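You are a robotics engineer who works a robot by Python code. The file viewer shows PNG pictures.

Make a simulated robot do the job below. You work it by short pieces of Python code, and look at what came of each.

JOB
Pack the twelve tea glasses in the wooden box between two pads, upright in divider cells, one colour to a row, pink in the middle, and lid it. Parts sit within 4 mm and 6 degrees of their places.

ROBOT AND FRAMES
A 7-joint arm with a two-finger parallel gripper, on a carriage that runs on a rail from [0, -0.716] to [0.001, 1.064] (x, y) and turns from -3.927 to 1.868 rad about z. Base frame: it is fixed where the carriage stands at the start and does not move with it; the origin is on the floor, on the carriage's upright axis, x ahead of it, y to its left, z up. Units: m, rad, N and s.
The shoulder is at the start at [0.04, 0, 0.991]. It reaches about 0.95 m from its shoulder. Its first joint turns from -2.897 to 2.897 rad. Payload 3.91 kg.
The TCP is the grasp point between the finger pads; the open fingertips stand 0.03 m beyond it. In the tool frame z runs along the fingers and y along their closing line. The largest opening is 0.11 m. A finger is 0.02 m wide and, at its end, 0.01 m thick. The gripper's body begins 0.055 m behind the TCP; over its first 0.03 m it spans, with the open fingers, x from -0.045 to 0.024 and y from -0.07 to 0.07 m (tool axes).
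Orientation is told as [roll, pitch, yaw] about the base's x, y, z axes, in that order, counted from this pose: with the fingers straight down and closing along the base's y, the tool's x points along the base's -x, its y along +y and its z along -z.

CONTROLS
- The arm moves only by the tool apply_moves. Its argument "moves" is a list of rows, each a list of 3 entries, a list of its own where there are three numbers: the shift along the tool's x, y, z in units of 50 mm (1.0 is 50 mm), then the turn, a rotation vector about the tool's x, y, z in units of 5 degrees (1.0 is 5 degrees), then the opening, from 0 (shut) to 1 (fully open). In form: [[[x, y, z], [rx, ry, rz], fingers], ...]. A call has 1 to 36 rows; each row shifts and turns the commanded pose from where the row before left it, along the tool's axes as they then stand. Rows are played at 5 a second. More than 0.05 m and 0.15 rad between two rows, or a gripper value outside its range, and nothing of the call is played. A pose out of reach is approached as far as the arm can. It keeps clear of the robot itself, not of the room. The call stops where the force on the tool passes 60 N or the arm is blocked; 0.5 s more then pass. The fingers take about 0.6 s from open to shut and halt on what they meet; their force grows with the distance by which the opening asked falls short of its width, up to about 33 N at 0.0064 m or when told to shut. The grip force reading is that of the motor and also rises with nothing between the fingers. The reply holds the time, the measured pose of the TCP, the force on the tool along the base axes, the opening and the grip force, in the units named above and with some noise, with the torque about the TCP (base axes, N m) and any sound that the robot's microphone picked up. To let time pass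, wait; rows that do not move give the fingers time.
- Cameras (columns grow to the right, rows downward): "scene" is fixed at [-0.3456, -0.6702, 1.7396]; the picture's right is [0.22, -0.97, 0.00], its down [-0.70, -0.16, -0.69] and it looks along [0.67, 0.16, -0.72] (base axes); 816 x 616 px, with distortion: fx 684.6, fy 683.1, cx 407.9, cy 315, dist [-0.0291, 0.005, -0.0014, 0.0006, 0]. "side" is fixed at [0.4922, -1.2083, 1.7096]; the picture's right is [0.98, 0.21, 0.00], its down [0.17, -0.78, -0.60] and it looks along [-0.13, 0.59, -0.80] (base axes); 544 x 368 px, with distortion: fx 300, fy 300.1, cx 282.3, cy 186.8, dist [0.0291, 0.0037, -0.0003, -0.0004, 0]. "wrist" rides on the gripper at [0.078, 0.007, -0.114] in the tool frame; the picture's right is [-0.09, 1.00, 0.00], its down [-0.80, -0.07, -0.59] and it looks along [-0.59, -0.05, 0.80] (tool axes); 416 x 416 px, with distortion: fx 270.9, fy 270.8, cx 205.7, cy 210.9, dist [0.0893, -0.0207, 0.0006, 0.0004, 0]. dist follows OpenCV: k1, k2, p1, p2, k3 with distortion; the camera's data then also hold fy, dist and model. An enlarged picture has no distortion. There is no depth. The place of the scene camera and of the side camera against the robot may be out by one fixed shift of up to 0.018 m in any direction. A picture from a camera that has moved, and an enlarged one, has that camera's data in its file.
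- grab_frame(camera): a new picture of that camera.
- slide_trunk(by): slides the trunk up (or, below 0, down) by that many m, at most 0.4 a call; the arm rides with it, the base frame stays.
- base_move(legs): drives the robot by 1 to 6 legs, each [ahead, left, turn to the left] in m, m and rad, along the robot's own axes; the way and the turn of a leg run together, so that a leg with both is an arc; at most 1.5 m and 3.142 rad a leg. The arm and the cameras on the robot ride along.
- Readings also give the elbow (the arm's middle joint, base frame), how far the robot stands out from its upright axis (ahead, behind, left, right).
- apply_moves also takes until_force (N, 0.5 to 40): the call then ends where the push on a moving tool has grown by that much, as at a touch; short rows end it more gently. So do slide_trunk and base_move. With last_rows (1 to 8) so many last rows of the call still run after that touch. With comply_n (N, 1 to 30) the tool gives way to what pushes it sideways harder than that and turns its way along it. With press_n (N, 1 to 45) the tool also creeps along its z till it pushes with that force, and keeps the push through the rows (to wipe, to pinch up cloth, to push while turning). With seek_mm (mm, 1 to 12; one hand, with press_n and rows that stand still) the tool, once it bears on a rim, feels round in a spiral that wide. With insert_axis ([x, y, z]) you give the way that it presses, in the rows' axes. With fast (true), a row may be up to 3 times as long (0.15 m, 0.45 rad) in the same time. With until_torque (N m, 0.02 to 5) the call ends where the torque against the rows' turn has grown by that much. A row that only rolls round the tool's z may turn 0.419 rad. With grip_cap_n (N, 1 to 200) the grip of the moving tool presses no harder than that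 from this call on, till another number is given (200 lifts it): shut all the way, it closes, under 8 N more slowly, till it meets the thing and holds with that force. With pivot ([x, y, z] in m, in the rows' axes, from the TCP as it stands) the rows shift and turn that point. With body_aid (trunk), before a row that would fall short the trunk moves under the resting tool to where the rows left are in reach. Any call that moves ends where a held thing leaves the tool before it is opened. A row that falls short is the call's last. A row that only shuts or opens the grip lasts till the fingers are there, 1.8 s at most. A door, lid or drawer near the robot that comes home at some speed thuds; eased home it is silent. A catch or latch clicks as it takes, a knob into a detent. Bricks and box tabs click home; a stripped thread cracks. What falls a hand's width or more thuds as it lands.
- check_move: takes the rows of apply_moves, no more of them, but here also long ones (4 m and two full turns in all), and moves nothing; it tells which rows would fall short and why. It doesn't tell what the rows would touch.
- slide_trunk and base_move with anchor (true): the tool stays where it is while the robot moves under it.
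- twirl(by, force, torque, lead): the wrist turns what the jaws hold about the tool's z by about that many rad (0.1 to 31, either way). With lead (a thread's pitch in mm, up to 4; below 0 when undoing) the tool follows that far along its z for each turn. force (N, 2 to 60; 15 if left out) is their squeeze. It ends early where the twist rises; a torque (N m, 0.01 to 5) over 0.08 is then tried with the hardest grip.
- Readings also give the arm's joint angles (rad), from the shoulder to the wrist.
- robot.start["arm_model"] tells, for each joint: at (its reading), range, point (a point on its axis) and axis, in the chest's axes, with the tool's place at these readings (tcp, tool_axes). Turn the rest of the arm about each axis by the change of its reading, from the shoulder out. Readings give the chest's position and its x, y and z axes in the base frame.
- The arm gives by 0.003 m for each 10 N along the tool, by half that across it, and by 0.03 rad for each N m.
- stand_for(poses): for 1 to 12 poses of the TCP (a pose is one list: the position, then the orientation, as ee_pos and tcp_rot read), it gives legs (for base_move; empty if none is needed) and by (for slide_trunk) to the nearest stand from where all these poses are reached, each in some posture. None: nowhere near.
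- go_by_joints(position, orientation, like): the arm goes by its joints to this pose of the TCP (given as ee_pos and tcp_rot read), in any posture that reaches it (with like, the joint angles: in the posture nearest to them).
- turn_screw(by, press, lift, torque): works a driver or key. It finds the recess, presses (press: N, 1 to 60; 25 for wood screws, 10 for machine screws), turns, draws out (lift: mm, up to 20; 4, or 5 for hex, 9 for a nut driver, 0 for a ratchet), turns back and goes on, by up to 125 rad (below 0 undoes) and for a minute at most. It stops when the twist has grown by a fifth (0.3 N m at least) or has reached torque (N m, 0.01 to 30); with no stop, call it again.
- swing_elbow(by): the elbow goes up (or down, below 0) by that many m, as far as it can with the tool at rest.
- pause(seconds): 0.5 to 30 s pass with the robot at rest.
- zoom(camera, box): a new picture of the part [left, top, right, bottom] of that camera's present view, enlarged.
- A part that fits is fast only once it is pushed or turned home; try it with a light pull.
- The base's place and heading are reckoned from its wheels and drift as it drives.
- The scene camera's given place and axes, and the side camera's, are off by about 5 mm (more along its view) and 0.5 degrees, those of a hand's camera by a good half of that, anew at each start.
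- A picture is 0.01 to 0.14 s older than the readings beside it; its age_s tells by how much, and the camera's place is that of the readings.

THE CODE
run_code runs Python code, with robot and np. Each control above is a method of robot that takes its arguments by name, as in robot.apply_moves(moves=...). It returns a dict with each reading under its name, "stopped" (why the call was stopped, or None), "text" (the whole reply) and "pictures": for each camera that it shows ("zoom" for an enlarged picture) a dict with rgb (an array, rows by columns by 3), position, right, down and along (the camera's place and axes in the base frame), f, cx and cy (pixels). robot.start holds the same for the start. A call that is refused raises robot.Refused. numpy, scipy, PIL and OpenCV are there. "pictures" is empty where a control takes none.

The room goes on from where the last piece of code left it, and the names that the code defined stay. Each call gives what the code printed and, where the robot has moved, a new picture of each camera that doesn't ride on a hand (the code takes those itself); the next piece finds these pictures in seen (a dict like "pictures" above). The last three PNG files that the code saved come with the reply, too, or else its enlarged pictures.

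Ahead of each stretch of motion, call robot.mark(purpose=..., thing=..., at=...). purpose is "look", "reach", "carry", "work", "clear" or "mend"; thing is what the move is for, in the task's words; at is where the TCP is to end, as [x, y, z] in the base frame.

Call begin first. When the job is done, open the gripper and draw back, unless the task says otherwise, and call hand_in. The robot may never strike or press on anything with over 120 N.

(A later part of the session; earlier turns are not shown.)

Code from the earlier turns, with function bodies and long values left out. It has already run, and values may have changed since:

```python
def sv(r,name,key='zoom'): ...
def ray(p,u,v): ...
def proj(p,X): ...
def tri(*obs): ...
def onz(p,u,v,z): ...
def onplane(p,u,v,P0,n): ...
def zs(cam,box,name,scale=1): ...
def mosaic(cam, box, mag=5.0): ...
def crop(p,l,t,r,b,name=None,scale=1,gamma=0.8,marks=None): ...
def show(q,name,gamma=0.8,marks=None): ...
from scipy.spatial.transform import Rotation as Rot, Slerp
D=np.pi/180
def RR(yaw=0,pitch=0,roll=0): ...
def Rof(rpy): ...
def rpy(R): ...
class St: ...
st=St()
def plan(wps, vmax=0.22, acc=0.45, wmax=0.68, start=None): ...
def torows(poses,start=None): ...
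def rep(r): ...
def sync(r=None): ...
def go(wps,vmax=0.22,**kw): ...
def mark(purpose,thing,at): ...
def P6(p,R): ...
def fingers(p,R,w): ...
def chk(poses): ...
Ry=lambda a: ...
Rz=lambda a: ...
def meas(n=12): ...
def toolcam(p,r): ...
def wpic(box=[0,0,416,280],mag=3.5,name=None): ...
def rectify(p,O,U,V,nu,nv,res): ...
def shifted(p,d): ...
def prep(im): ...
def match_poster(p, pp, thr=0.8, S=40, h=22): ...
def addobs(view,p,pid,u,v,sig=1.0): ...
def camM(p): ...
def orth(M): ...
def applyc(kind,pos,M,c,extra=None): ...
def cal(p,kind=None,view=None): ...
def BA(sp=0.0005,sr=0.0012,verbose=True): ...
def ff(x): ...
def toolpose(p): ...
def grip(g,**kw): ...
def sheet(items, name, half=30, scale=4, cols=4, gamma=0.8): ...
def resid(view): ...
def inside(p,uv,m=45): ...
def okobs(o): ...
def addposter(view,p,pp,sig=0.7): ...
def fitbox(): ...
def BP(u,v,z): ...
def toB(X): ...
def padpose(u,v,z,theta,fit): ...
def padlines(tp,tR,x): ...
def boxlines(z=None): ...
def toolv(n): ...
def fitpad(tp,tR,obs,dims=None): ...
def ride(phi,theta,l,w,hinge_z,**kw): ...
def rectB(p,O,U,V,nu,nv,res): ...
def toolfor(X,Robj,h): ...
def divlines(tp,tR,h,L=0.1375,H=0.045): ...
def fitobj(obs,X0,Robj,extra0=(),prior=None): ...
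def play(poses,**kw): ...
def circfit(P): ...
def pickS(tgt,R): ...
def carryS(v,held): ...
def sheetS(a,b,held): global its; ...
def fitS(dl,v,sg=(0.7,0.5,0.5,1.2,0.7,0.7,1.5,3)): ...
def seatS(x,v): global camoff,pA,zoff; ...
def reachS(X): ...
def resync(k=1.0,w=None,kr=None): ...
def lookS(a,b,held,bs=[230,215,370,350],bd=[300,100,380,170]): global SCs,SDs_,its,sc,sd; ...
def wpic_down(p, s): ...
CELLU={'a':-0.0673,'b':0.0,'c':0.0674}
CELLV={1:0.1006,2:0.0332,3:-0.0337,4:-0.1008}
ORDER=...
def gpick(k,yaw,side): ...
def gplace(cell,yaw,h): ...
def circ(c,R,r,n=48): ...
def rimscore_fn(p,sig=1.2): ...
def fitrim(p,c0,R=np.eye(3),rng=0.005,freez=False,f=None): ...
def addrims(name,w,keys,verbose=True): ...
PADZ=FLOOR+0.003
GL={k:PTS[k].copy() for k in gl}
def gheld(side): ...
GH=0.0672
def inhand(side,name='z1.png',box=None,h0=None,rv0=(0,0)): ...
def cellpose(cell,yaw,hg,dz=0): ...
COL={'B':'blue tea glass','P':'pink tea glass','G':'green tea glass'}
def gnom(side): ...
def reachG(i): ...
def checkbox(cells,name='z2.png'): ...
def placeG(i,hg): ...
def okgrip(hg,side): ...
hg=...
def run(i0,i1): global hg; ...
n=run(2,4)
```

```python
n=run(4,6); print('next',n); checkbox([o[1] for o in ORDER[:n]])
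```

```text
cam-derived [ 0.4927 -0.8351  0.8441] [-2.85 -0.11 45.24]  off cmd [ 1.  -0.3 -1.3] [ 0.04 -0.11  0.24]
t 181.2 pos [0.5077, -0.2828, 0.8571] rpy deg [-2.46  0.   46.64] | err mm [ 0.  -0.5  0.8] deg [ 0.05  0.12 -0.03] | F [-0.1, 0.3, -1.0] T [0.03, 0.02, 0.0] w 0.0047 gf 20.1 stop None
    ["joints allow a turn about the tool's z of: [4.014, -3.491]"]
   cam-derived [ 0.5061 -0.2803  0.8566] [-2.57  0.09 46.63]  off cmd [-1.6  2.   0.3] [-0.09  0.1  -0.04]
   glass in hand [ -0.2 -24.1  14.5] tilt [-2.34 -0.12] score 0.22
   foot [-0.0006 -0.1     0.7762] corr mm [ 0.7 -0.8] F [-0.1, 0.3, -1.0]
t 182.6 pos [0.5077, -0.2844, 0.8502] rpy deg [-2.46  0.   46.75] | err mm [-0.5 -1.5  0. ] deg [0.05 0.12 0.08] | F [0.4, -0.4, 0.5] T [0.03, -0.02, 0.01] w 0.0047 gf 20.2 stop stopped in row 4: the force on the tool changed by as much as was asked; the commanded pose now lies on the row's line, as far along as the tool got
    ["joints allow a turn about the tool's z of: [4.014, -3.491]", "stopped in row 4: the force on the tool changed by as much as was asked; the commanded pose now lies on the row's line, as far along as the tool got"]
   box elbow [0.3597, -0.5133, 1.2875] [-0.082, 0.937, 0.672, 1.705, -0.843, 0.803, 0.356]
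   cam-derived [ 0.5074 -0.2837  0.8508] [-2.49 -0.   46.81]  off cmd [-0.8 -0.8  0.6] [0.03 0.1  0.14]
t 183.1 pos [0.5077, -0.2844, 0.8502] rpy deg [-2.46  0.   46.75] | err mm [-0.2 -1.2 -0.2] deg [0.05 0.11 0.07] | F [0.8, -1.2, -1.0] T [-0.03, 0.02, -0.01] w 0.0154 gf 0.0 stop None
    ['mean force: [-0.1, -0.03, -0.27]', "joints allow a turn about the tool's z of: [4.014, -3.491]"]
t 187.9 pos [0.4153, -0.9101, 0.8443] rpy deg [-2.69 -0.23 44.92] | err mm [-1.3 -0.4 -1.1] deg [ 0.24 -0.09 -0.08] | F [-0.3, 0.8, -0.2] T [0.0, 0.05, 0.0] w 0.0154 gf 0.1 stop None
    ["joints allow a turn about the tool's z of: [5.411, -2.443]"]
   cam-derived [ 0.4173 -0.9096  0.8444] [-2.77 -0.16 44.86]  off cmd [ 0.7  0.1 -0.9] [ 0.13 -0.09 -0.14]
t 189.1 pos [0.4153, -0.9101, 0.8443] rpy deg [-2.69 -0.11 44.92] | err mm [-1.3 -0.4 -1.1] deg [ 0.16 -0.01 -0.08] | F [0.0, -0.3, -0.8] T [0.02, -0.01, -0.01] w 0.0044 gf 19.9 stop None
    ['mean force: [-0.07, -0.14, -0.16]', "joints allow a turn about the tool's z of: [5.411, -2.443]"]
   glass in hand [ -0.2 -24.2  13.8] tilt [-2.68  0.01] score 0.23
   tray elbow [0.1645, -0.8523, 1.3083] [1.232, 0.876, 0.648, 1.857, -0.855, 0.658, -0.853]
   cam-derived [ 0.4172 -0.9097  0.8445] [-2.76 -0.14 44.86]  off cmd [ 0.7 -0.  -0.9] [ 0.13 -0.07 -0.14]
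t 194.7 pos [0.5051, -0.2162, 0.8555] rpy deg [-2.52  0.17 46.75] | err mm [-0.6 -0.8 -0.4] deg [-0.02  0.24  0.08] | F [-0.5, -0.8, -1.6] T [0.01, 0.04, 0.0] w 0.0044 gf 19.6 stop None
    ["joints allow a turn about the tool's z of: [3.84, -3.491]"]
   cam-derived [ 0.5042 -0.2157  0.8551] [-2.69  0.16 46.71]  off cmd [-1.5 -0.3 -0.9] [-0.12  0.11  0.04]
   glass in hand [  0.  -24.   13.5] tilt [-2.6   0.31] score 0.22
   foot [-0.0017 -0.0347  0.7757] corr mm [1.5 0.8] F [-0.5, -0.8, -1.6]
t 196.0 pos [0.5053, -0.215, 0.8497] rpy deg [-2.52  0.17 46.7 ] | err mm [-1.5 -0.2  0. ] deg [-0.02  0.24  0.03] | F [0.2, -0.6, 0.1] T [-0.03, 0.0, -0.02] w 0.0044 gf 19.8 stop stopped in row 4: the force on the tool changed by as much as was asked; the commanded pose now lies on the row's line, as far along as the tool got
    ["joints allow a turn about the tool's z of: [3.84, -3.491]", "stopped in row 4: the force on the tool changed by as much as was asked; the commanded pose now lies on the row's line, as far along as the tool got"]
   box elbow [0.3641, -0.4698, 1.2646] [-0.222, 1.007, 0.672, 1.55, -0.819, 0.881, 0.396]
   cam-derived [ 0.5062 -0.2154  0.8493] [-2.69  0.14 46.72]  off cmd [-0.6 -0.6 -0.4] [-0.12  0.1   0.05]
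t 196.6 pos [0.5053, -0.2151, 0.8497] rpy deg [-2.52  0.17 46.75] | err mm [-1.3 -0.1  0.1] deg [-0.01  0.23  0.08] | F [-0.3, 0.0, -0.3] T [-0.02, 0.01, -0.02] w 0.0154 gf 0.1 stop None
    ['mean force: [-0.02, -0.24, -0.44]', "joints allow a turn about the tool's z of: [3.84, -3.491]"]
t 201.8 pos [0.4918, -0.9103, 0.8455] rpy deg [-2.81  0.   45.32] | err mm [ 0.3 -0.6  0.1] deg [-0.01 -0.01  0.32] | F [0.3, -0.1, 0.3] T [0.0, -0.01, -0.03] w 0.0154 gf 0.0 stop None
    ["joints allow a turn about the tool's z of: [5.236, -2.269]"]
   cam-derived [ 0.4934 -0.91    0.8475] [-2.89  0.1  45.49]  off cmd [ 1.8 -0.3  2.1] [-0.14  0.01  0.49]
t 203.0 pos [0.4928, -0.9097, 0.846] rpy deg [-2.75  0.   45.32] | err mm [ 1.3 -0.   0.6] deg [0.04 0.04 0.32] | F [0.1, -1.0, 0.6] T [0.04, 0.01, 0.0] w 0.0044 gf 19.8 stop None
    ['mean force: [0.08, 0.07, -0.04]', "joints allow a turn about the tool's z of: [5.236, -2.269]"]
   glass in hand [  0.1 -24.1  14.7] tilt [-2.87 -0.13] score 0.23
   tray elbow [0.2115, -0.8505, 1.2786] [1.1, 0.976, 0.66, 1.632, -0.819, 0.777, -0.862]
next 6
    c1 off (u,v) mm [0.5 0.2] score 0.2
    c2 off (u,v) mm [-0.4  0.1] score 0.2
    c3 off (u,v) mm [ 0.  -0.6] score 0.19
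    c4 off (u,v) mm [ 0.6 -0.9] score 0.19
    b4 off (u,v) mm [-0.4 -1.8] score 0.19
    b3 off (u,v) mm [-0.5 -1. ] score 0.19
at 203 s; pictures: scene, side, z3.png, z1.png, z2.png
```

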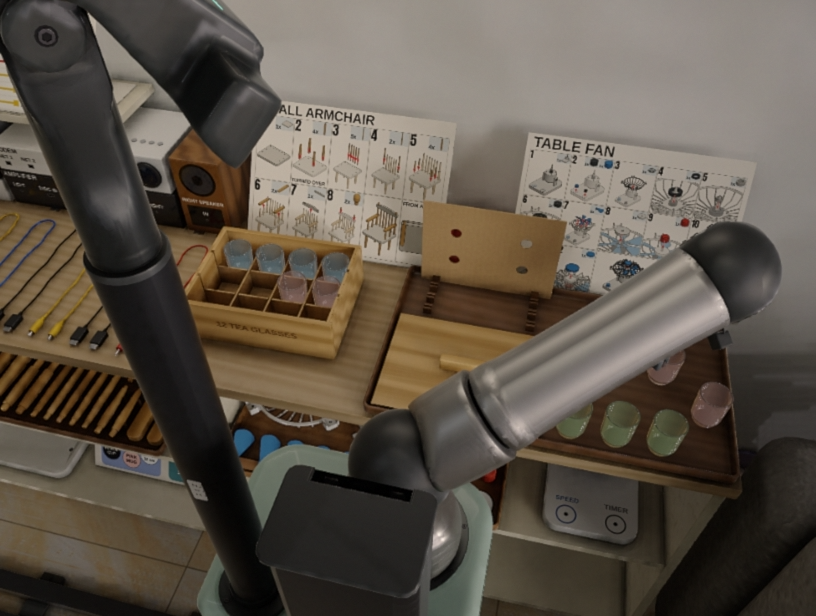

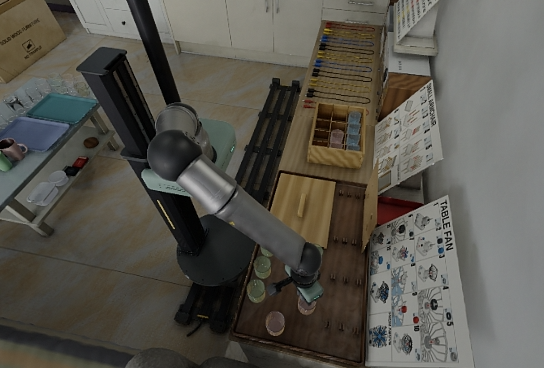

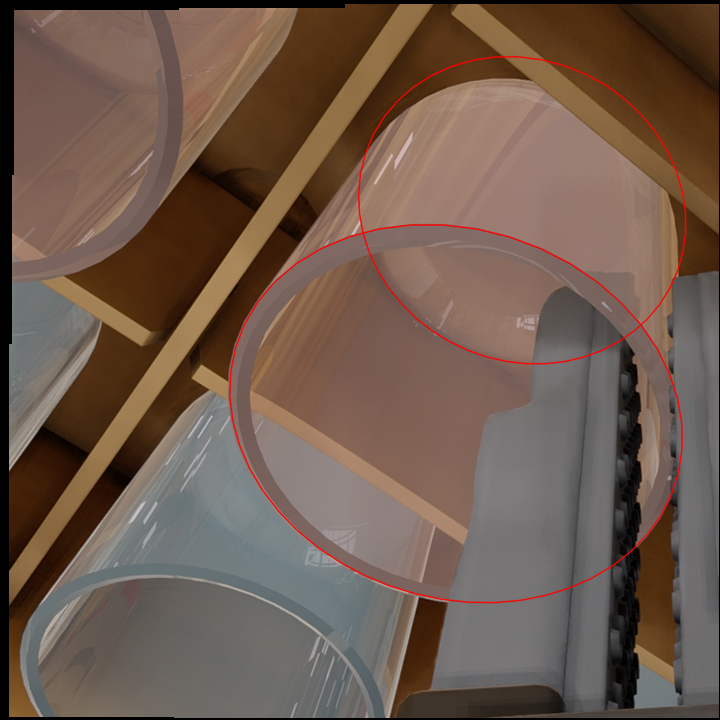

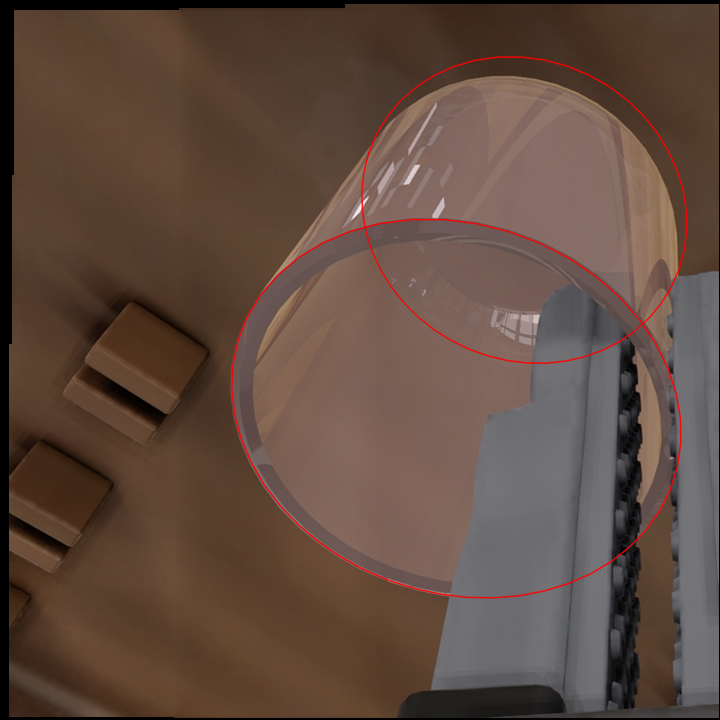

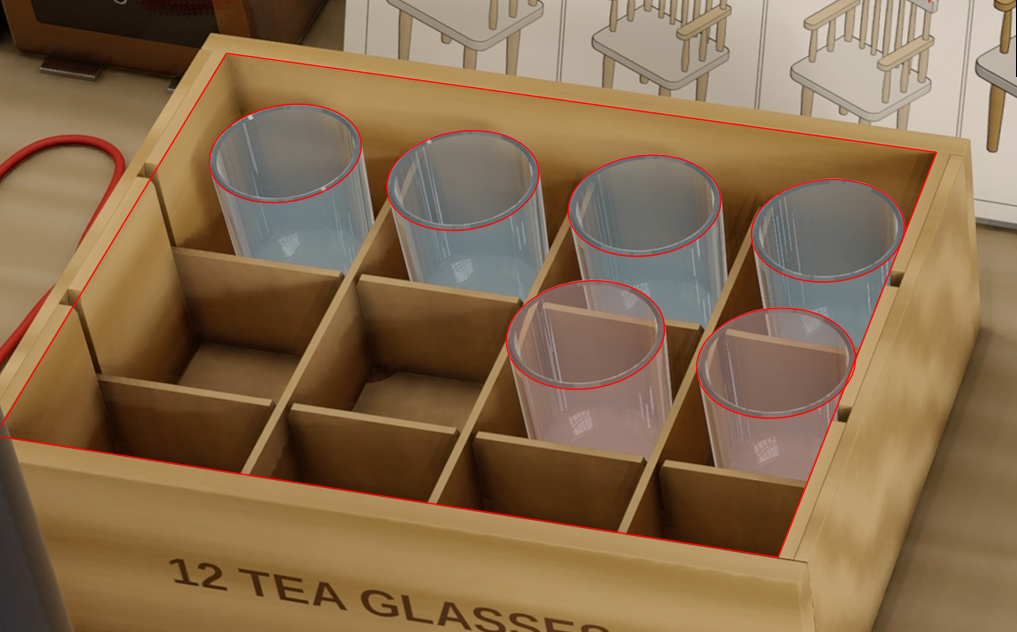

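```python
def placeG(i,hg):
    k,cell,yaw,side=ORDER[i]; w=cellpose(cell,yaw,hg)
    resync(0.25,kr=0.1)
    mark('carry',COL[k[0]],w['p']); p=st.p.copy()
    r=go([dict(p=p+[0,0,0.02],v=0.08,r=0.005),dict(p=p+[0,0,0.112],r=0.035),dict(p=w['p']+[0,0,0.106],R=w['R'],r=0.024),dict(p=w['p']+[0,0,0.05],v=0.12,r=0.005),dict(p=w['p']+[0,0,0.006],v=0.09)])
    if r['stopped']: return False
    a,b=resync(0)
    h2=inhand(side,name='z3.png',h0=hg['p'],rv0=tuple(hg['tilt']))
    e=(a+np.array(r['ee_pos']))/2; X=e+b@h2['p']; Ft=X+b@h2['R']@[0,0,GH]
    X0=BP(CELLU[cell[0]],CELLV[int(cell[1])],PADZ); d=X0-(Ft+X)/2; print('   foot',toB(Ft),'corr mm',np.round(d[:2]*1e3,1),'F',r['contact_force'])
    if np.linalg.norm(d[:2])>0.0045 or h2['s']<0.12 or not 0.002<Ft[2]-PADZ<0.010: print('   CHECK'); return False
    d[2]=0; d*=0.55
    r=go([dict(p=st.p+d+[0,0,-0.003],v=0.015,r=0.001),dict(p=st.p+d+[0,0,-(Ft[2]-PADZ)-0.004],v=0.015)],until_force=2.5)
    return bool(r['stopped']) and 'force' in r['stopped']
CELLV={1:0.1006,2:0.0334,3:-0.0333,4:-0.1002}
n=run(6,8); print('next',n); checkbox([o[1] for o in ORDER[:n]])
```

```text
cam-derived [ 0.493  -0.9099  0.846 ] [-2.71  0.03 45.35]  off cmd [ 1.5 -0.2  0.7] [0.04 0.09 0.35]
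t 209.0 pos [0.5021, -0.147, 0.8571] rpy deg [-2.69  0.06 46.7 ] | err mm [-1.8  1.1  0.3] deg [0.17 0.08 0.03] | F [0.2, -0.2, -1.0] T [0.0, 0.01, 0.0] w 0.0044 gf 20.1 stop None
    ["joints allow a turn about the tool's z of: [3.665, -3.491]"]
   cam-derived [ 0.5019 -0.148   0.8572] [-2.88  0.13 46.68]  off cmd [-2.   0.1  0.5] [-0.01 -0.    0.02]
   glass in hand [ -0.2 -24.2  15.6] tilt [-1.78 -0.07] score 0.22
   foot [-0.0008  0.0333  0.7756] corr mm [ 1.2 -0.3] F [0.2, -0.2, -1.0]
t 210.5 pos [0.5024, -0.1483, 0.8512] rpy deg [-2.81 -0.06 46.7 ] | err mm [-2.2 -0.   0. ] deg [ 0.18 -0.08  0.03] | F [0.0, 0.2, -0.3] T [0.02, 0.0, -0.01] w 0.0044 gf 20.4 stop stopped in row 4: the force on the tool changed by as much as was asked; the commanded pose now lies on the row's line, as far along as the tool got
    ["joints allow a turn about the tool's z of: [3.665, -3.491]", "stopped in row 4: the force on the tool changed by as much as was asked; the commanded pose now lies on the row's line, as far along as the tool got"]
   box elbow [0.3586, -0.4207, 1.2409] [-0.356, 1.086, 0.675, 1.36, -0.798, 0.974, 0.415]
   cam-derived [ 0.5024 -0.147   0.8506] [-2.76  0.08 46.61]  off cmd [-2.2  1.3 -0.6] [ 0.11  0.04 -0.05]
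t 211.0 pos [0.5023, -0.1483, 0.8512] rpy deg [-2.81 -0.06 46.7 ] | err mm [-1.6 -0.4  0.2] deg [ 0.17 -0.09  0.03] | F [0.2, -0.5, -0.7] T [0.04, 0.0, 0.0] w 0.0156 gf 0.1 stop None
    ['mean force: [0.15, 0.02, -0.09]', "joints allow a turn about the tool's z of: [3.665, -3.491]"]
t 217.0 pos [0.4521, -1.0199, 0.8436] rpy deg [ 2.69  0.11 45.49] | err mm [ 1.7 -1.3 -1.7] deg [-0.16  0.    0.49] | F [-0.4, 0.6, 0.1] T [0.01, 0.0, 0.02] w 0.0156 gf 0.0 stop None
    ["joints allow a turn about the tool's z of: [5.236, -1.92]"]
   cam-derived [ 0.4525 -1.0191  0.8447] [ 2.62  0.15 45.58]  off cmd [ 2.1 -0.4 -0.7] [-0.24 -0.02  0.58]
t 218.2 pos [0.4519, -1.0197, 0.844] rpy deg [ 2.98 -0.17 45.44] | err mm [ 1.5 -1.1 -1.3] deg [0.25 0.01 0.44] | F [0.2, -0.3, -0.5] T [0.01, -0.02, -0.02] w 0.0045 gf 19.6 stop None
    ['mean force: [0.0, 0.34, 0.3]', "joints allow a turn about the tool's z of: [5.236, -1.92]"]
   glass in hand [ 0.  23.5 13.8] tilt [ 2.44 -0.06] score 0.24
   tray elbow [0.1799, -0.8894, 1.234] [1.229, 1.114, 0.695, 1.339, -0.747, 1.016, -1.18]
   cam-derived [ 0.4521 -1.0181  0.8449] [ 3.06 -0.04 45.51]  off cmd [ 1.6  0.6 -0.4] [0.21 0.15 0.51]
t 224.9 pos [0.5342, -0.116, 0.8564] rpy deg [ 2.35  0.11 46.75] | err mm [-3.3 -1.5  0.4] deg [-0.1  -0.03  0.08] | F [-0.9, -0.8, -0.8] T [-0.01, -0.01, 0.0] w 0.0045 gf 20.0 stop None
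    ["joints allow a turn about the tool's z of: [3.491, -3.316]"]
   cam-derived [ 0.5341 -0.114   0.8558] [ 2.24  0.09 46.79]  off cmd [-3.4  0.5 -0.2] [-0.16 -0.13  0.12]
   glass in hand [-0.1 23.5 14. ] tilt [1.96 0.13] score 0.21
   foot [-0.0037  0.1002  0.7758] corr mm [3.5 0.5] F [-0.9, -0.8, -0.8]
t 226.3 pos [0.5384, -0.1147, 0.85] rpy deg [ 2.35  0.06 46.75] | err mm [-1.  -0.5  0. ] deg [-0.06 -0.07  0.08] | F [0.6, -1.5, -0.4] T [0.03, -0.04, 0.01] w 0.0045 gf 20.0 stop stopped in row 4: the force on the tool changed by as much as was asked; the commanded pose now lies on the row's line, as far along as the tool got
    ["joints allow a turn about the tool's z of: [3.491, -3.316]", "stopped in row 4: the force on the tool changed by as much as was asked; the commanded pose now lies on the row's line, as far along as the tool got"]
   box elbow [0.3692, -0.4051, 1.197] [-0.391, 1.206, 0.705, 1.086, -0.707, 1.079, 0.253]
   cam-derived [ 0.5372 -0.1157  0.8504] [ 2.25  0.09 46.81]  off cmd [-2.2 -1.5  0.4] [-0.15 -0.11  0.14]
t 226.8 pos [0.5384, -0.1147, 0.85] rpy deg [ 2.35  0.06 46.75] | err mm [-0.3 -0.  -0.1] deg [-0.05 -0.06  0.07] | F [0.4, -0.5, -0.4] T [0.01, -0.02, -0.01] w 0.0155 gf 0.0 stop None
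    ['mean force: [0.11, 0.27, 0.31]', "joints allow a turn about the tool's z of: [3.491, -3.316]"]
t 232.0 pos [0.5281, -0.7941, 0.8442] rpy deg [ 2.69 -0.17 45.49] | err mm [ 2.4 -0.4 -1.1] deg [ 0.05 -0.2   0.49] | F [0.3, 0.0, -0.3] T [-0.03, -0.02, 0.02] w 0.0155 gf 0.1 stop None
    ["joints allow a turn about the tool's z of: [5.061, -2.618]"]
   cam-derived [ 0.528  -0.7954  0.8441] [ 2.53 -0.06 45.51]  off cmd [ 2.3 -1.6 -1.2] [-0.15 -0.23  0.51]
t 233.5 pos [0.5267, -0.7944, 0.8451] rpy deg [ 2.75 -0.11 45.15] | err mm [ 1.  -0.7 -0.2] deg [ 0.05 -0.12  0.15] | F [0.1, 0.3, -0.2] T [0.02, -0.03, 0.01] w 0.0044 gf 19.7 stop None
    ['mean force: [-0.02, 0.08, 0.06]', "joints allow a turn about the tool's z of: [5.061, -2.618]"]
   glass in hand [ 0.1 23.5 13.9] tilt [2.87 0.2 ] score 0.24
   tray elbow [0.2583, -0.8122, 1.2808] [0.92, 0.965, 0.677, 1.682, -0.752, 0.824, -0.684]
next 8
    c1 off (u,v) mm [0.5 0.2] score 0.2
    c2 off (u,v) mm [-0.4 -0. ] score 0.2
    c3 off (u,v) mm [ 0.  -1.2] score 0.19
    c4 off (u,v) mm [ 1.2 -1.6] score 0.2
    b4 off (u,v) mm [-0.4 -2.4] score 0.19
    b3 off (u,v) mm [-0.5 -1.4] score 0.19
    b2 off (u,v) mm [ 0.  -0.5] score 0.19
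    b1 off (u,v) mm [ 0.9 -0.8] score 0.19
at 234 s; pictures: scene, side, z3.png, z1.png, z2.png
```

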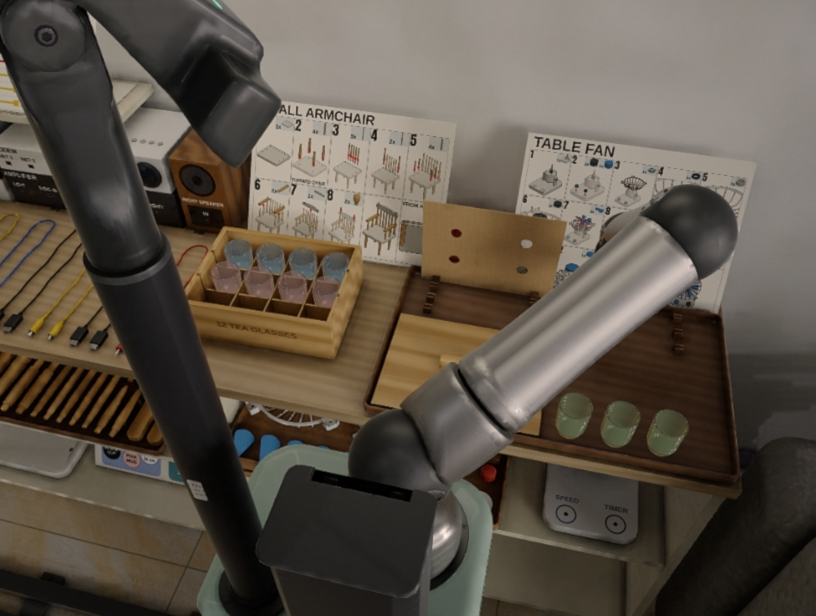

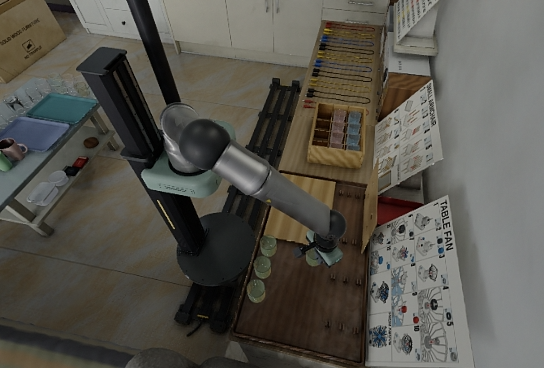

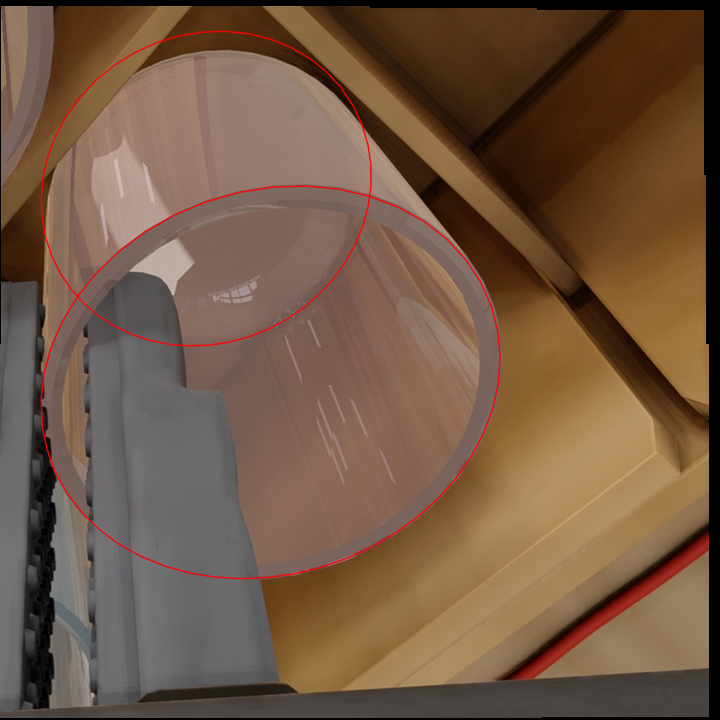

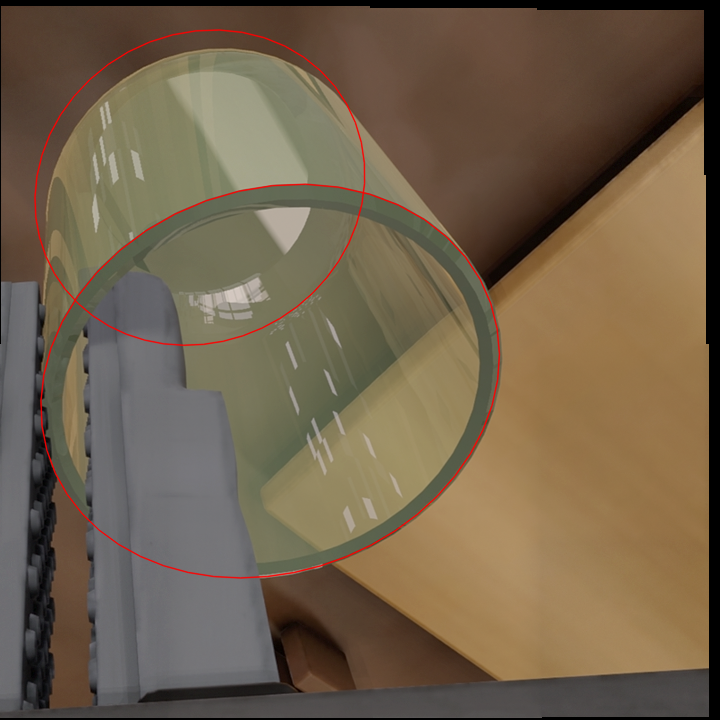

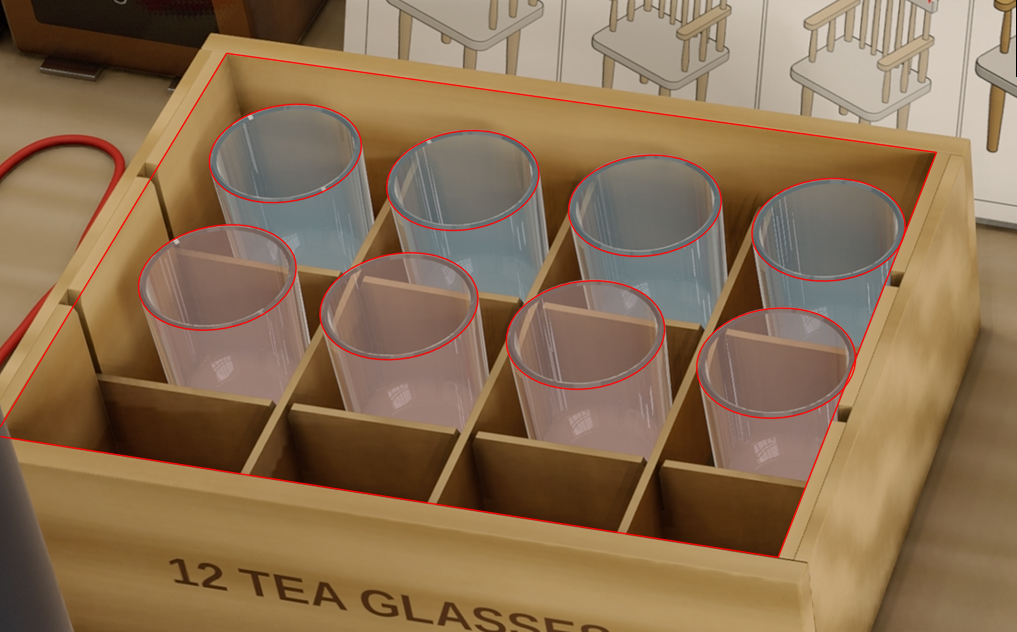

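```python
st.R=Rz(0.22)@st.R; st.p=st.p+[0.001,-0.0005,-0.0004]
n=run(8,10); print('next',n); checkbox([o[1] for o in ORDER[:n]])
```

```text
cam-derived [ 0.528  -0.7927  0.8452] [ 2.6  -0.04 44.98]  off cmd [1.3 1.5 0.3] [-0.11 -0.17 -0.24]
t 239.2 pos [0.4706, -0.1169, 0.8553] rpy deg [ 2.86 -0.23 46.52] | err mm [ 0.3 -0.4 -0.7] deg [ 0.02 -0.02 -0.14] | F [0.4, 0.2, -1.3] T [0.03, -0.01, 0.0] w 0.0044 gf 19.5 stop None
    ["joints allow a turn about the tool's z of: [3.665, -3.665]"]
   cam-derived [ 0.4691 -0.1169  0.8559] [ 2.86 -0.2  46.32]  off cmd [-1.1 -0.4 -0.1] [-0.01 -0.01 -0.34]
   glass in hand [ 0.  23.4 14. ] tilt [2.16 0.43] score 0.21
   foot [-0.0683  0.1007  0.7756] corr mm [0.6 0.1] F [0.4, 0.2, -1.3]
t 240.5 pos [0.4704, -0.1167, 0.8504] rpy deg [ 2.86 -0.23 46.52] | err mm [-0.2 -0.3  0. ] deg [ 0.02 -0.02 -0.14] | F [-0.3, 0.1, -0.7] T [-0.02, -0.04, 0.03] w 0.0044 gf 19.9 stop stopped in row 4: the force on the tool changed by as much as was asked; the commanded pose now lies on the row's line, as far along as the tool got
    ["joints allow a turn about the tool's z of: [3.665, -3.665]", "stopped in row 4: the force on the tool changed by as much as was asked; the commanded pose now lies on the row's line, as far along as the tool got"]
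   box elbow [0.3501, -0.412, 1.2407] [-0.386, 1.087, 0.689, 1.37, -0.705, 0.93, 0.407]
   cam-derived [ 0.4706 -0.1158  0.8501] [ 2.82 -0.23 46.43]  off cmd [ 0.   0.6 -0.3] [-0.01 -0.05 -0.23]
t 241.1 pos [0.4703, -0.1167, 0.8504] rpy deg [ 2.86 -0.23 46.52] | err mm [-0.3 -0.4  0.1] deg [ 0.02 -0.01 -0.12] | F [0.3, -0.7, 0.0] T [0.0, -0.02, -0.01] w 0.0155 gf 0.0 stop None
    ['mean force: [-0.11, -0.18, -0.28]', "joints allow a turn about the tool's z of: [3.665, -3.665]"]
t 246.1 pos [0.3763, -0.7954, 0.845] rpy deg [ 2.81 -0.34 44.92] | err mm [ 0.5 -1.7 -0.3] deg [ 0.25 -0.24 -0.08] | F [1.1, 0.2, -0.4] T [-0.01, -0.01, -0.02] w 0.0155 gf 0.0 stop None
    ["joints allow a turn about the tool's z of: [5.411, -2.618]"]
   cam-derived [ 0.3773 -0.794   0.845 ] [ 2.68 -0.18 44.8 ]  off cmd [ 1.5 -0.3 -0.3] [ 0.04 -0.22 -0.2 ]
t 247.4 pos [0.3762, -0.7952, 0.8455] rpy deg [ 2.81  0.06 44.81] | err mm [ 0.4 -1.5  0.2] deg [-0.04  0.05 -0.19] | F [-0.5, 0.4, 0.3] T [0.0, 0.0, -0.05] w 0.0048 gf 19.6 stop None
    ['mean force: [0.0, -0.05, 0.21]', "joints allow a turn about the tool's z of: [5.411, -2.618]"]
   glass in hand [ 0.6 23.5 13.3] tilt [1.97 0.33] score 0.25
   tray elbow [0.1782, -0.8125, 1.3467] [1.136, 0.75, 0.632, 2.149, -0.836, 0.565, -0.658]
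   cam-derived [ 0.376  -0.794   0.8455] [ 2.81  0.14 44.88]  off cmd [ 0.2 -0.3  0.1] [-0.09  0.1  -0.12]
t 252.8 pos [0.4729, -0.1828, 0.856] rpy deg [ 2.12 -0.46 46.75] | err mm [0.5 0.4 0.2] deg [0.19 0.02 0.09] | F [0.1, 0.0, -1.3] T [0.0, 0.0, -0.03] w 0.0047 gf 19.6 stop None
    ["joints allow a turn about the tool's z of: [3.84, -3.665]"]
   cam-derived [ 0.4725 -0.1825  0.8552] [ 2.03 -0.26 46.67]  off cmd [ 0.   0.7 -0.6] [-0.01  0.09  0.  ]
   glass in hand [ 0.2 23.4 13.8] tilt [1.89 0.12] score 0.22
   foot [-0.0667  0.0344  0.7754] corr mm [-0.6 -0.9] F [0.1, 0.0, -1.3]
t 254.0 pos [0.4712, -0.1843, 0.8501] rpy deg [ 2.12 -0.46 46.75] | err mm [-0.9 -0.6  0. ] deg [0.19 0.02 0.09] | F [-0.2, -1.0, 0.3] T [0.0, 0.0, -0.02] w 0.0047 gf 20.4 stop stopped in row 4: the force on the tool changed by as much as was asked; the commanded pose now lies on the row's line, as far along as the tool got
    ["joints allow a turn about the tool's z of: [3.84, -3.665]", "stopped in row 4: the force on the tool changed by as much as was asked; the commanded pose now lies on the row's line, as far along as the tool got"]
   box elbow [0.3572, -0.4552, 1.2724] [-0.265, 0.995, 0.672, 1.573, -0.724, 0.834, 0.391]
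   cam-derived [ 0.4716 -0.1831  0.8517] [ 1.93 -0.29 46.74]  off cmd [-0.6  0.6  1.6] [-0.06  0.    0.08]
t 254.6 pos [0.4712, -0.1843, 0.8501] rpy deg [ 2.12 -0.46 46.75] | err mm [-0.7 -0.8 -0.5] deg [0.2  0.02 0.08] | F [0.0, -0.7, -0.2] T [-0.03, 0.02, -0.03] w 0.0156 gf 0.1 stop None
    ['mean force: [0.38, -0.18, 0.11]', "joints allow a turn about the tool's z of: [3.84, -3.665]"]
t 259.9 pos [0.3771, -0.8689, 0.8452] rpy deg [ 2.81  0.   45.38] | err mm [ 1.5 -0.3 -0.1] deg [0.01 0.01 0.38] | F [-0.1, -0.1, 0.2] T [-0.02, 0.0, 0.02] w 0.0156 gf 0.0 stop None
    ["joints allow a turn about the tool's z of: [5.411, -2.443]"]
   cam-derived [ 0.3763 -0.8687  0.8444] [ 2.73 -0.03 45.26]  off cmd [ 0.7 -0.  -0.9] [-0.03 -0.07  0.26]
t 261.0 pos [0.3772, -0.869, 0.8453] rpy deg [ 2.81  0.   45.38] | err mm [ 1.6 -0.4 -0. ] deg [0.01 0.01 0.38] | F [-0.1, 0.5, 0.2] T [-0.03, -0.01, -0.02] w 0.0045 gf 19.8 stop None
    ['mean force: [-0.12, 0.15, 0.02]', "joints allow a turn about the tool's z of: [5.411, -2.443]"]
   glass in hand [ 0.2 23.6 13.9] tilt [ 2.97 -0.1 ] score 0.24
   tray elbow [0.1527, -0.841, 1.3284] [1.251, 0.819, 0.646, 1.99, -0.796, 0.661, -0.869]
next 10
    c1 off (u,v) mm [0.5 0.2] score 0.19
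    c2 off (u,v) mm [-0.4 -0. ] score 0.2
    c3 off (u,v) mm [ 0.  -1.2] score 0.19
    c4 off (u,v) mm [ 0.7 -1.5] score 0.19
    b4 off (u,v) mm [-0.4 -2.4] score 0.19
    b3 off (u,v) mm [-0.5 -1.4] score 0.19
    b2 off (u,v) mm [ 0.  -0.5] score 0.19
    b1 off (u,v) mm [ 0.9 -0.8] score 0.19
    a1 off (u,v) mm [-0.2 -0.4] score 0.17
    a2 off (u,v) mm [ 0.8 -0.8] score 0.18
at 261 s; pictures: scene, side, z3.png, z1.png, z2.png
```

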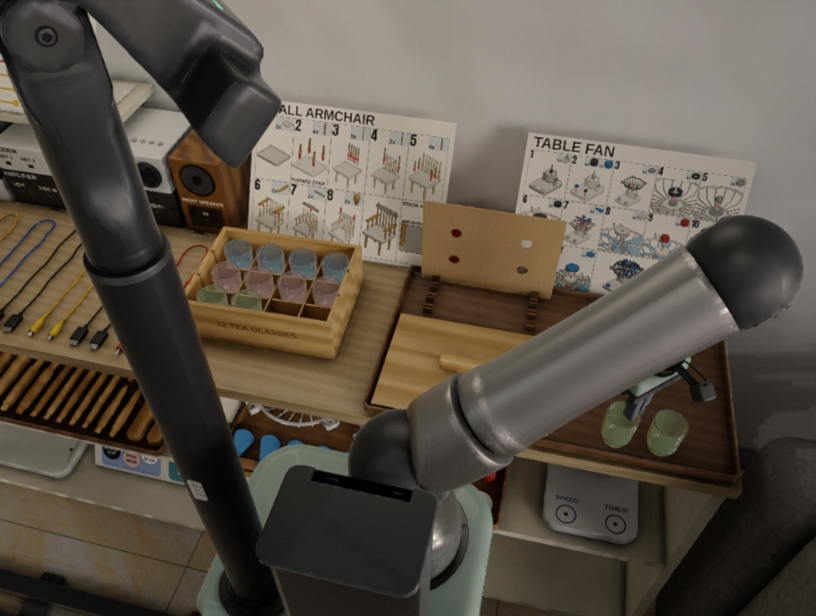

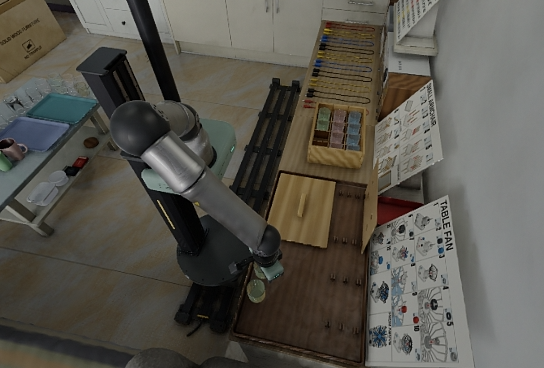

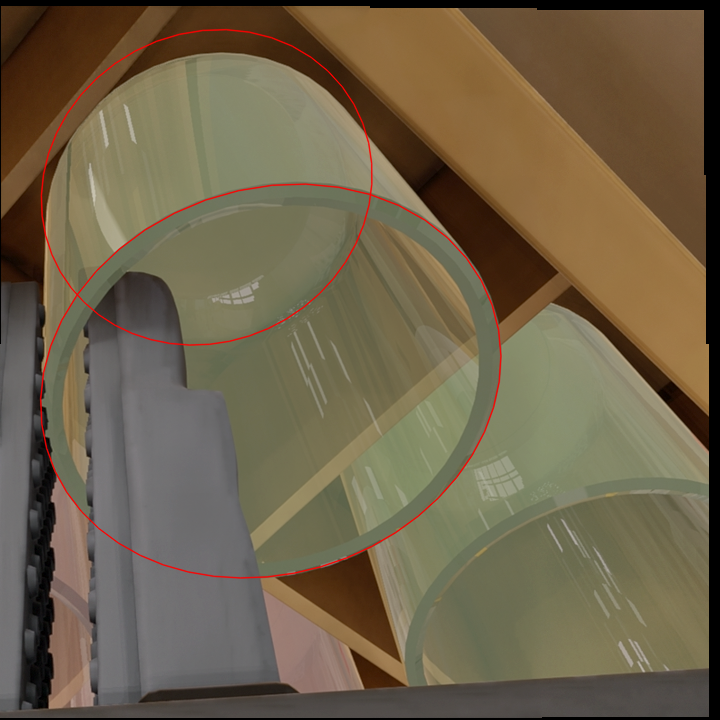

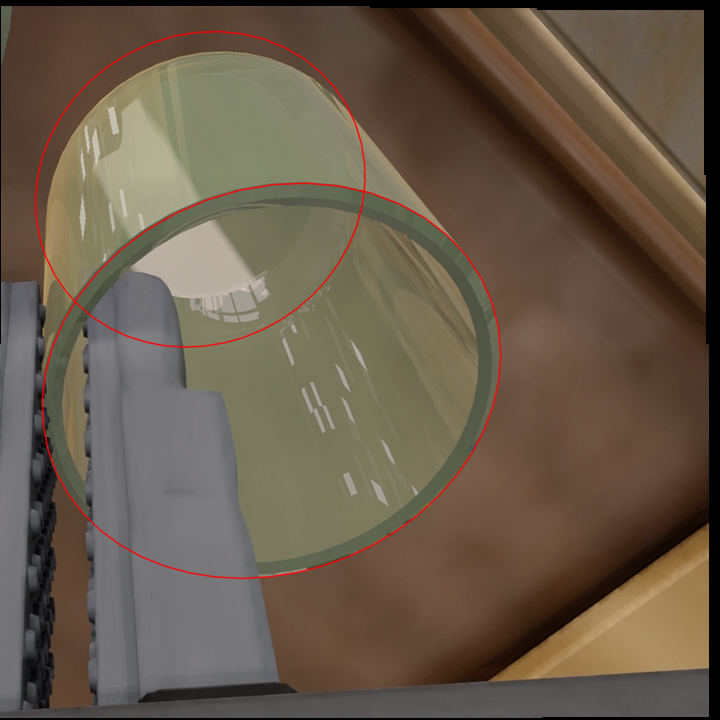

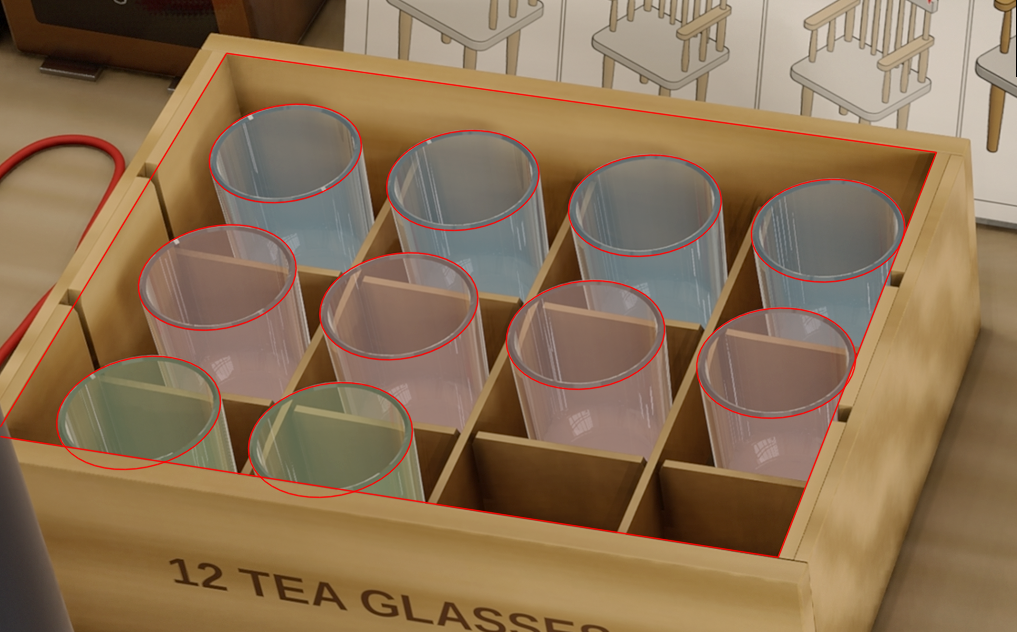

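```python
ORDER[11]=('G_a3','a4',-45,-1)
print('TCP in box for a4',toB(cellpose('a4',-45,gnom(-1))['p']),'for a3',toB(cellpose('a3',45,gnom(1))['p']))
n=run(10,12); print('next',n)
```

```text
TCP in box for a4 [-0.0504 -0.0835  0.8506] for a3 [-0.0501 -0.0503  0.8506]
   cam-derived [ 0.3766 -0.8687  0.8445] [ 2.74  0.01 45.25]  off cmd [ 0.9 -0.1 -0.9] [-0.04 -0.04  0.25]
t 266.4 pos [0.4728, -0.2523, 0.856] rpy deg [ 2.98  0.   46.52] | err mm [-1.6 -1.9  0. ] deg [ 0.08 -0.06 -0.15] | F [1.7, -0.1, -1.0] T [-0.02, -0.03, 0.05] w 0.0045 gf 19.9 stop None
    ["joints allow a turn about the tool's z of: [4.014, -3.665]"]
   cam-derived [ 0.4742 -0.2518  0.8555] [ 2.95 -0.04 46.51]  off cmd [-0.2 -1.4 -0.4] [ 0.09 -0.1  -0.16]
   glass in hand [ 0.1 23.4 14.1] tilt [1.28 0.23] score 0.22
   foot [-0.0696 -0.0337  0.7757] corr mm [1.5 1.1] F [1.7, -0.1, -1.0]
t 267.7 pos [0.4754, -0.2513, 0.8501] rpy deg [ 2.98  0.   46.52] | err mm [ 0.2 -1.5  0. ] deg [ 0.08 -0.06 -0.15] | F [0.2, -0.6, 0.1] T [0.03, -0.01, 0.0] w 0.0045 gf 19.7 stop stopped in row 4: the force on the tool changed by as much as was asked; the commanded pose now lies on the row's line, as far along as the tool got
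    ["joints allow a turn about the tool's z of: [4.014, -3.665]", "stopped in row 4: the force on the tool changed by as much as was asked; the commanded pose now lies on the row's line, as far along as the tool got"]
   box elbow [0.3584, -0.4998, 1.2967] [-0.124, 0.932, 0.674, 1.724, -0.721, 0.763, 0.326]
   cam-derived [ 0.4752 -0.251   0.8519] [ 2.93  0.07 46.47]  off cmd [ 0.  -1.2  1.8] [-0.   -0.05 -0.2 ]
t 268.2 pos [0.4755, -0.2514, 0.85] rpy deg [ 2.98  0.   46.52] | err mm [ 0.3 -1.3 -0.6] deg [ 0.08 -0.05 -0.13] | F [-0.4, -0.2, 0.1] T [0.01, 0.03, -0.02] w 0.0155 gf 0.1 stop None
    ['mean force: [0.13, 0.0, 0.22]', "joints allow a turn about the tool's z of: [4.014, -3.665]"]
t 273.3 pos [0.3763, -0.9106, 0.847] rpy deg [ -2.75  -0.06 -44.92] | err mm [ 1.1 -0.8  1.6] deg [-0.01 -0.08  0.08] | F [-0.2, 0.1, 0.5] T [0.01, -0.04, -0.07] w 0.0155 gf 0.1 stop None
    ["joints allow a turn about the tool's z of: [3.84, -4.014]"]
   cam-derived [ 0.3769 -0.9111  0.8456] [ -2.75   0.01 -44.9 ]  off cmd [ 1.6 -1.3  0.2] [ 0.04 -0.03  0.1 ]
t 274.5 pos [0.3763, -0.9106, 0.8467] rpy deg [ -2.52  -0.11 -44.86] | err mm [ 1.1 -0.8  1.3] deg [ 0.12 -0.28  0.14] | F [-0.2, 0.6, 0.3] T [-0.01, -0.02, -0.01] w 0.0048 gf 20.3 stop None
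    ['mean force: [0.18, 0.03, -0.07]', "joints allow a turn about the tool's z of: [3.84, -4.014]"]
   glass in hand [ -0.3 -24.3  15.1] tilt [-2.36  0.31] score 0.23
   tray elbow [0.2073, -0.7929, 1.3447] [0.969, 0.738, 0.237, 1.927, -0.415, 0.527, 0.354]
   cam-derived [ 0.3768 -0.911   0.8454] [ -2.7   -0.   -44.91]  off cmd [ 1.6 -1.2  0. ] [ 0.07 -0.07  0.09]
t 279.9 pos [0.4753, -0.2814, 0.8581] rpy deg [ -2.29  -0.17 -43.49] | err mm [-0.1  0.9  0.8] deg [ 0.14  0.05 -0.16] | F [1.1, -0.9, -0.7] T [0.03, 0.01, 0.0] w 0.0049 gf 20.3 stop None
    ["joints allow a turn about the tool's z of: [2.443, -5.236]"]
   cam-derived [ 0.4771 -0.2825  0.8572] [ -2.28  -0.17 -43.54]  off cmd [ 1.8 -0.2 -0.1] [ 0.16  0.05 -0.21]
   glass in hand [ -0.3 -24.3  15.3] tilt [-1.94  0.13] score 0.21
   foot [-0.0668 -0.1001  0.7761] corr mm [-0.6 -0.3] F [1.1, -0.9, -0.7]
t 281.3 pos [0.4759, -0.2832, 0.852] rpy deg [ -2.23  -0.17 -43.49] | err mm [ 0.9 -0.7  0. ] deg [ 0.18  0.01 -0.16] | F [1.2, 0.5, 0.2] T [0.04, 0.0, 0.02] w 0.0049 gf 20.0 stop stopped in row 4: the force on the tool changed by as much as was asked; the commanded pose now lies on the row's line, as far along as the tool got
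    ["joints allow a turn about the tool's z of: [2.443, -5.236]", "stopped in row 4: the force on the tool changed by as much as was asked; the commanded pose now lies on the row's line, as far along as the tool got"]
   box elbow [0.3255, -0.4697, 1.323] [-0.279, 0.822, 0.403, 1.77, -0.49, 0.689, 1.721]
next 12
at 281 s; pictures: scene, side, z1.png, z3.png
```

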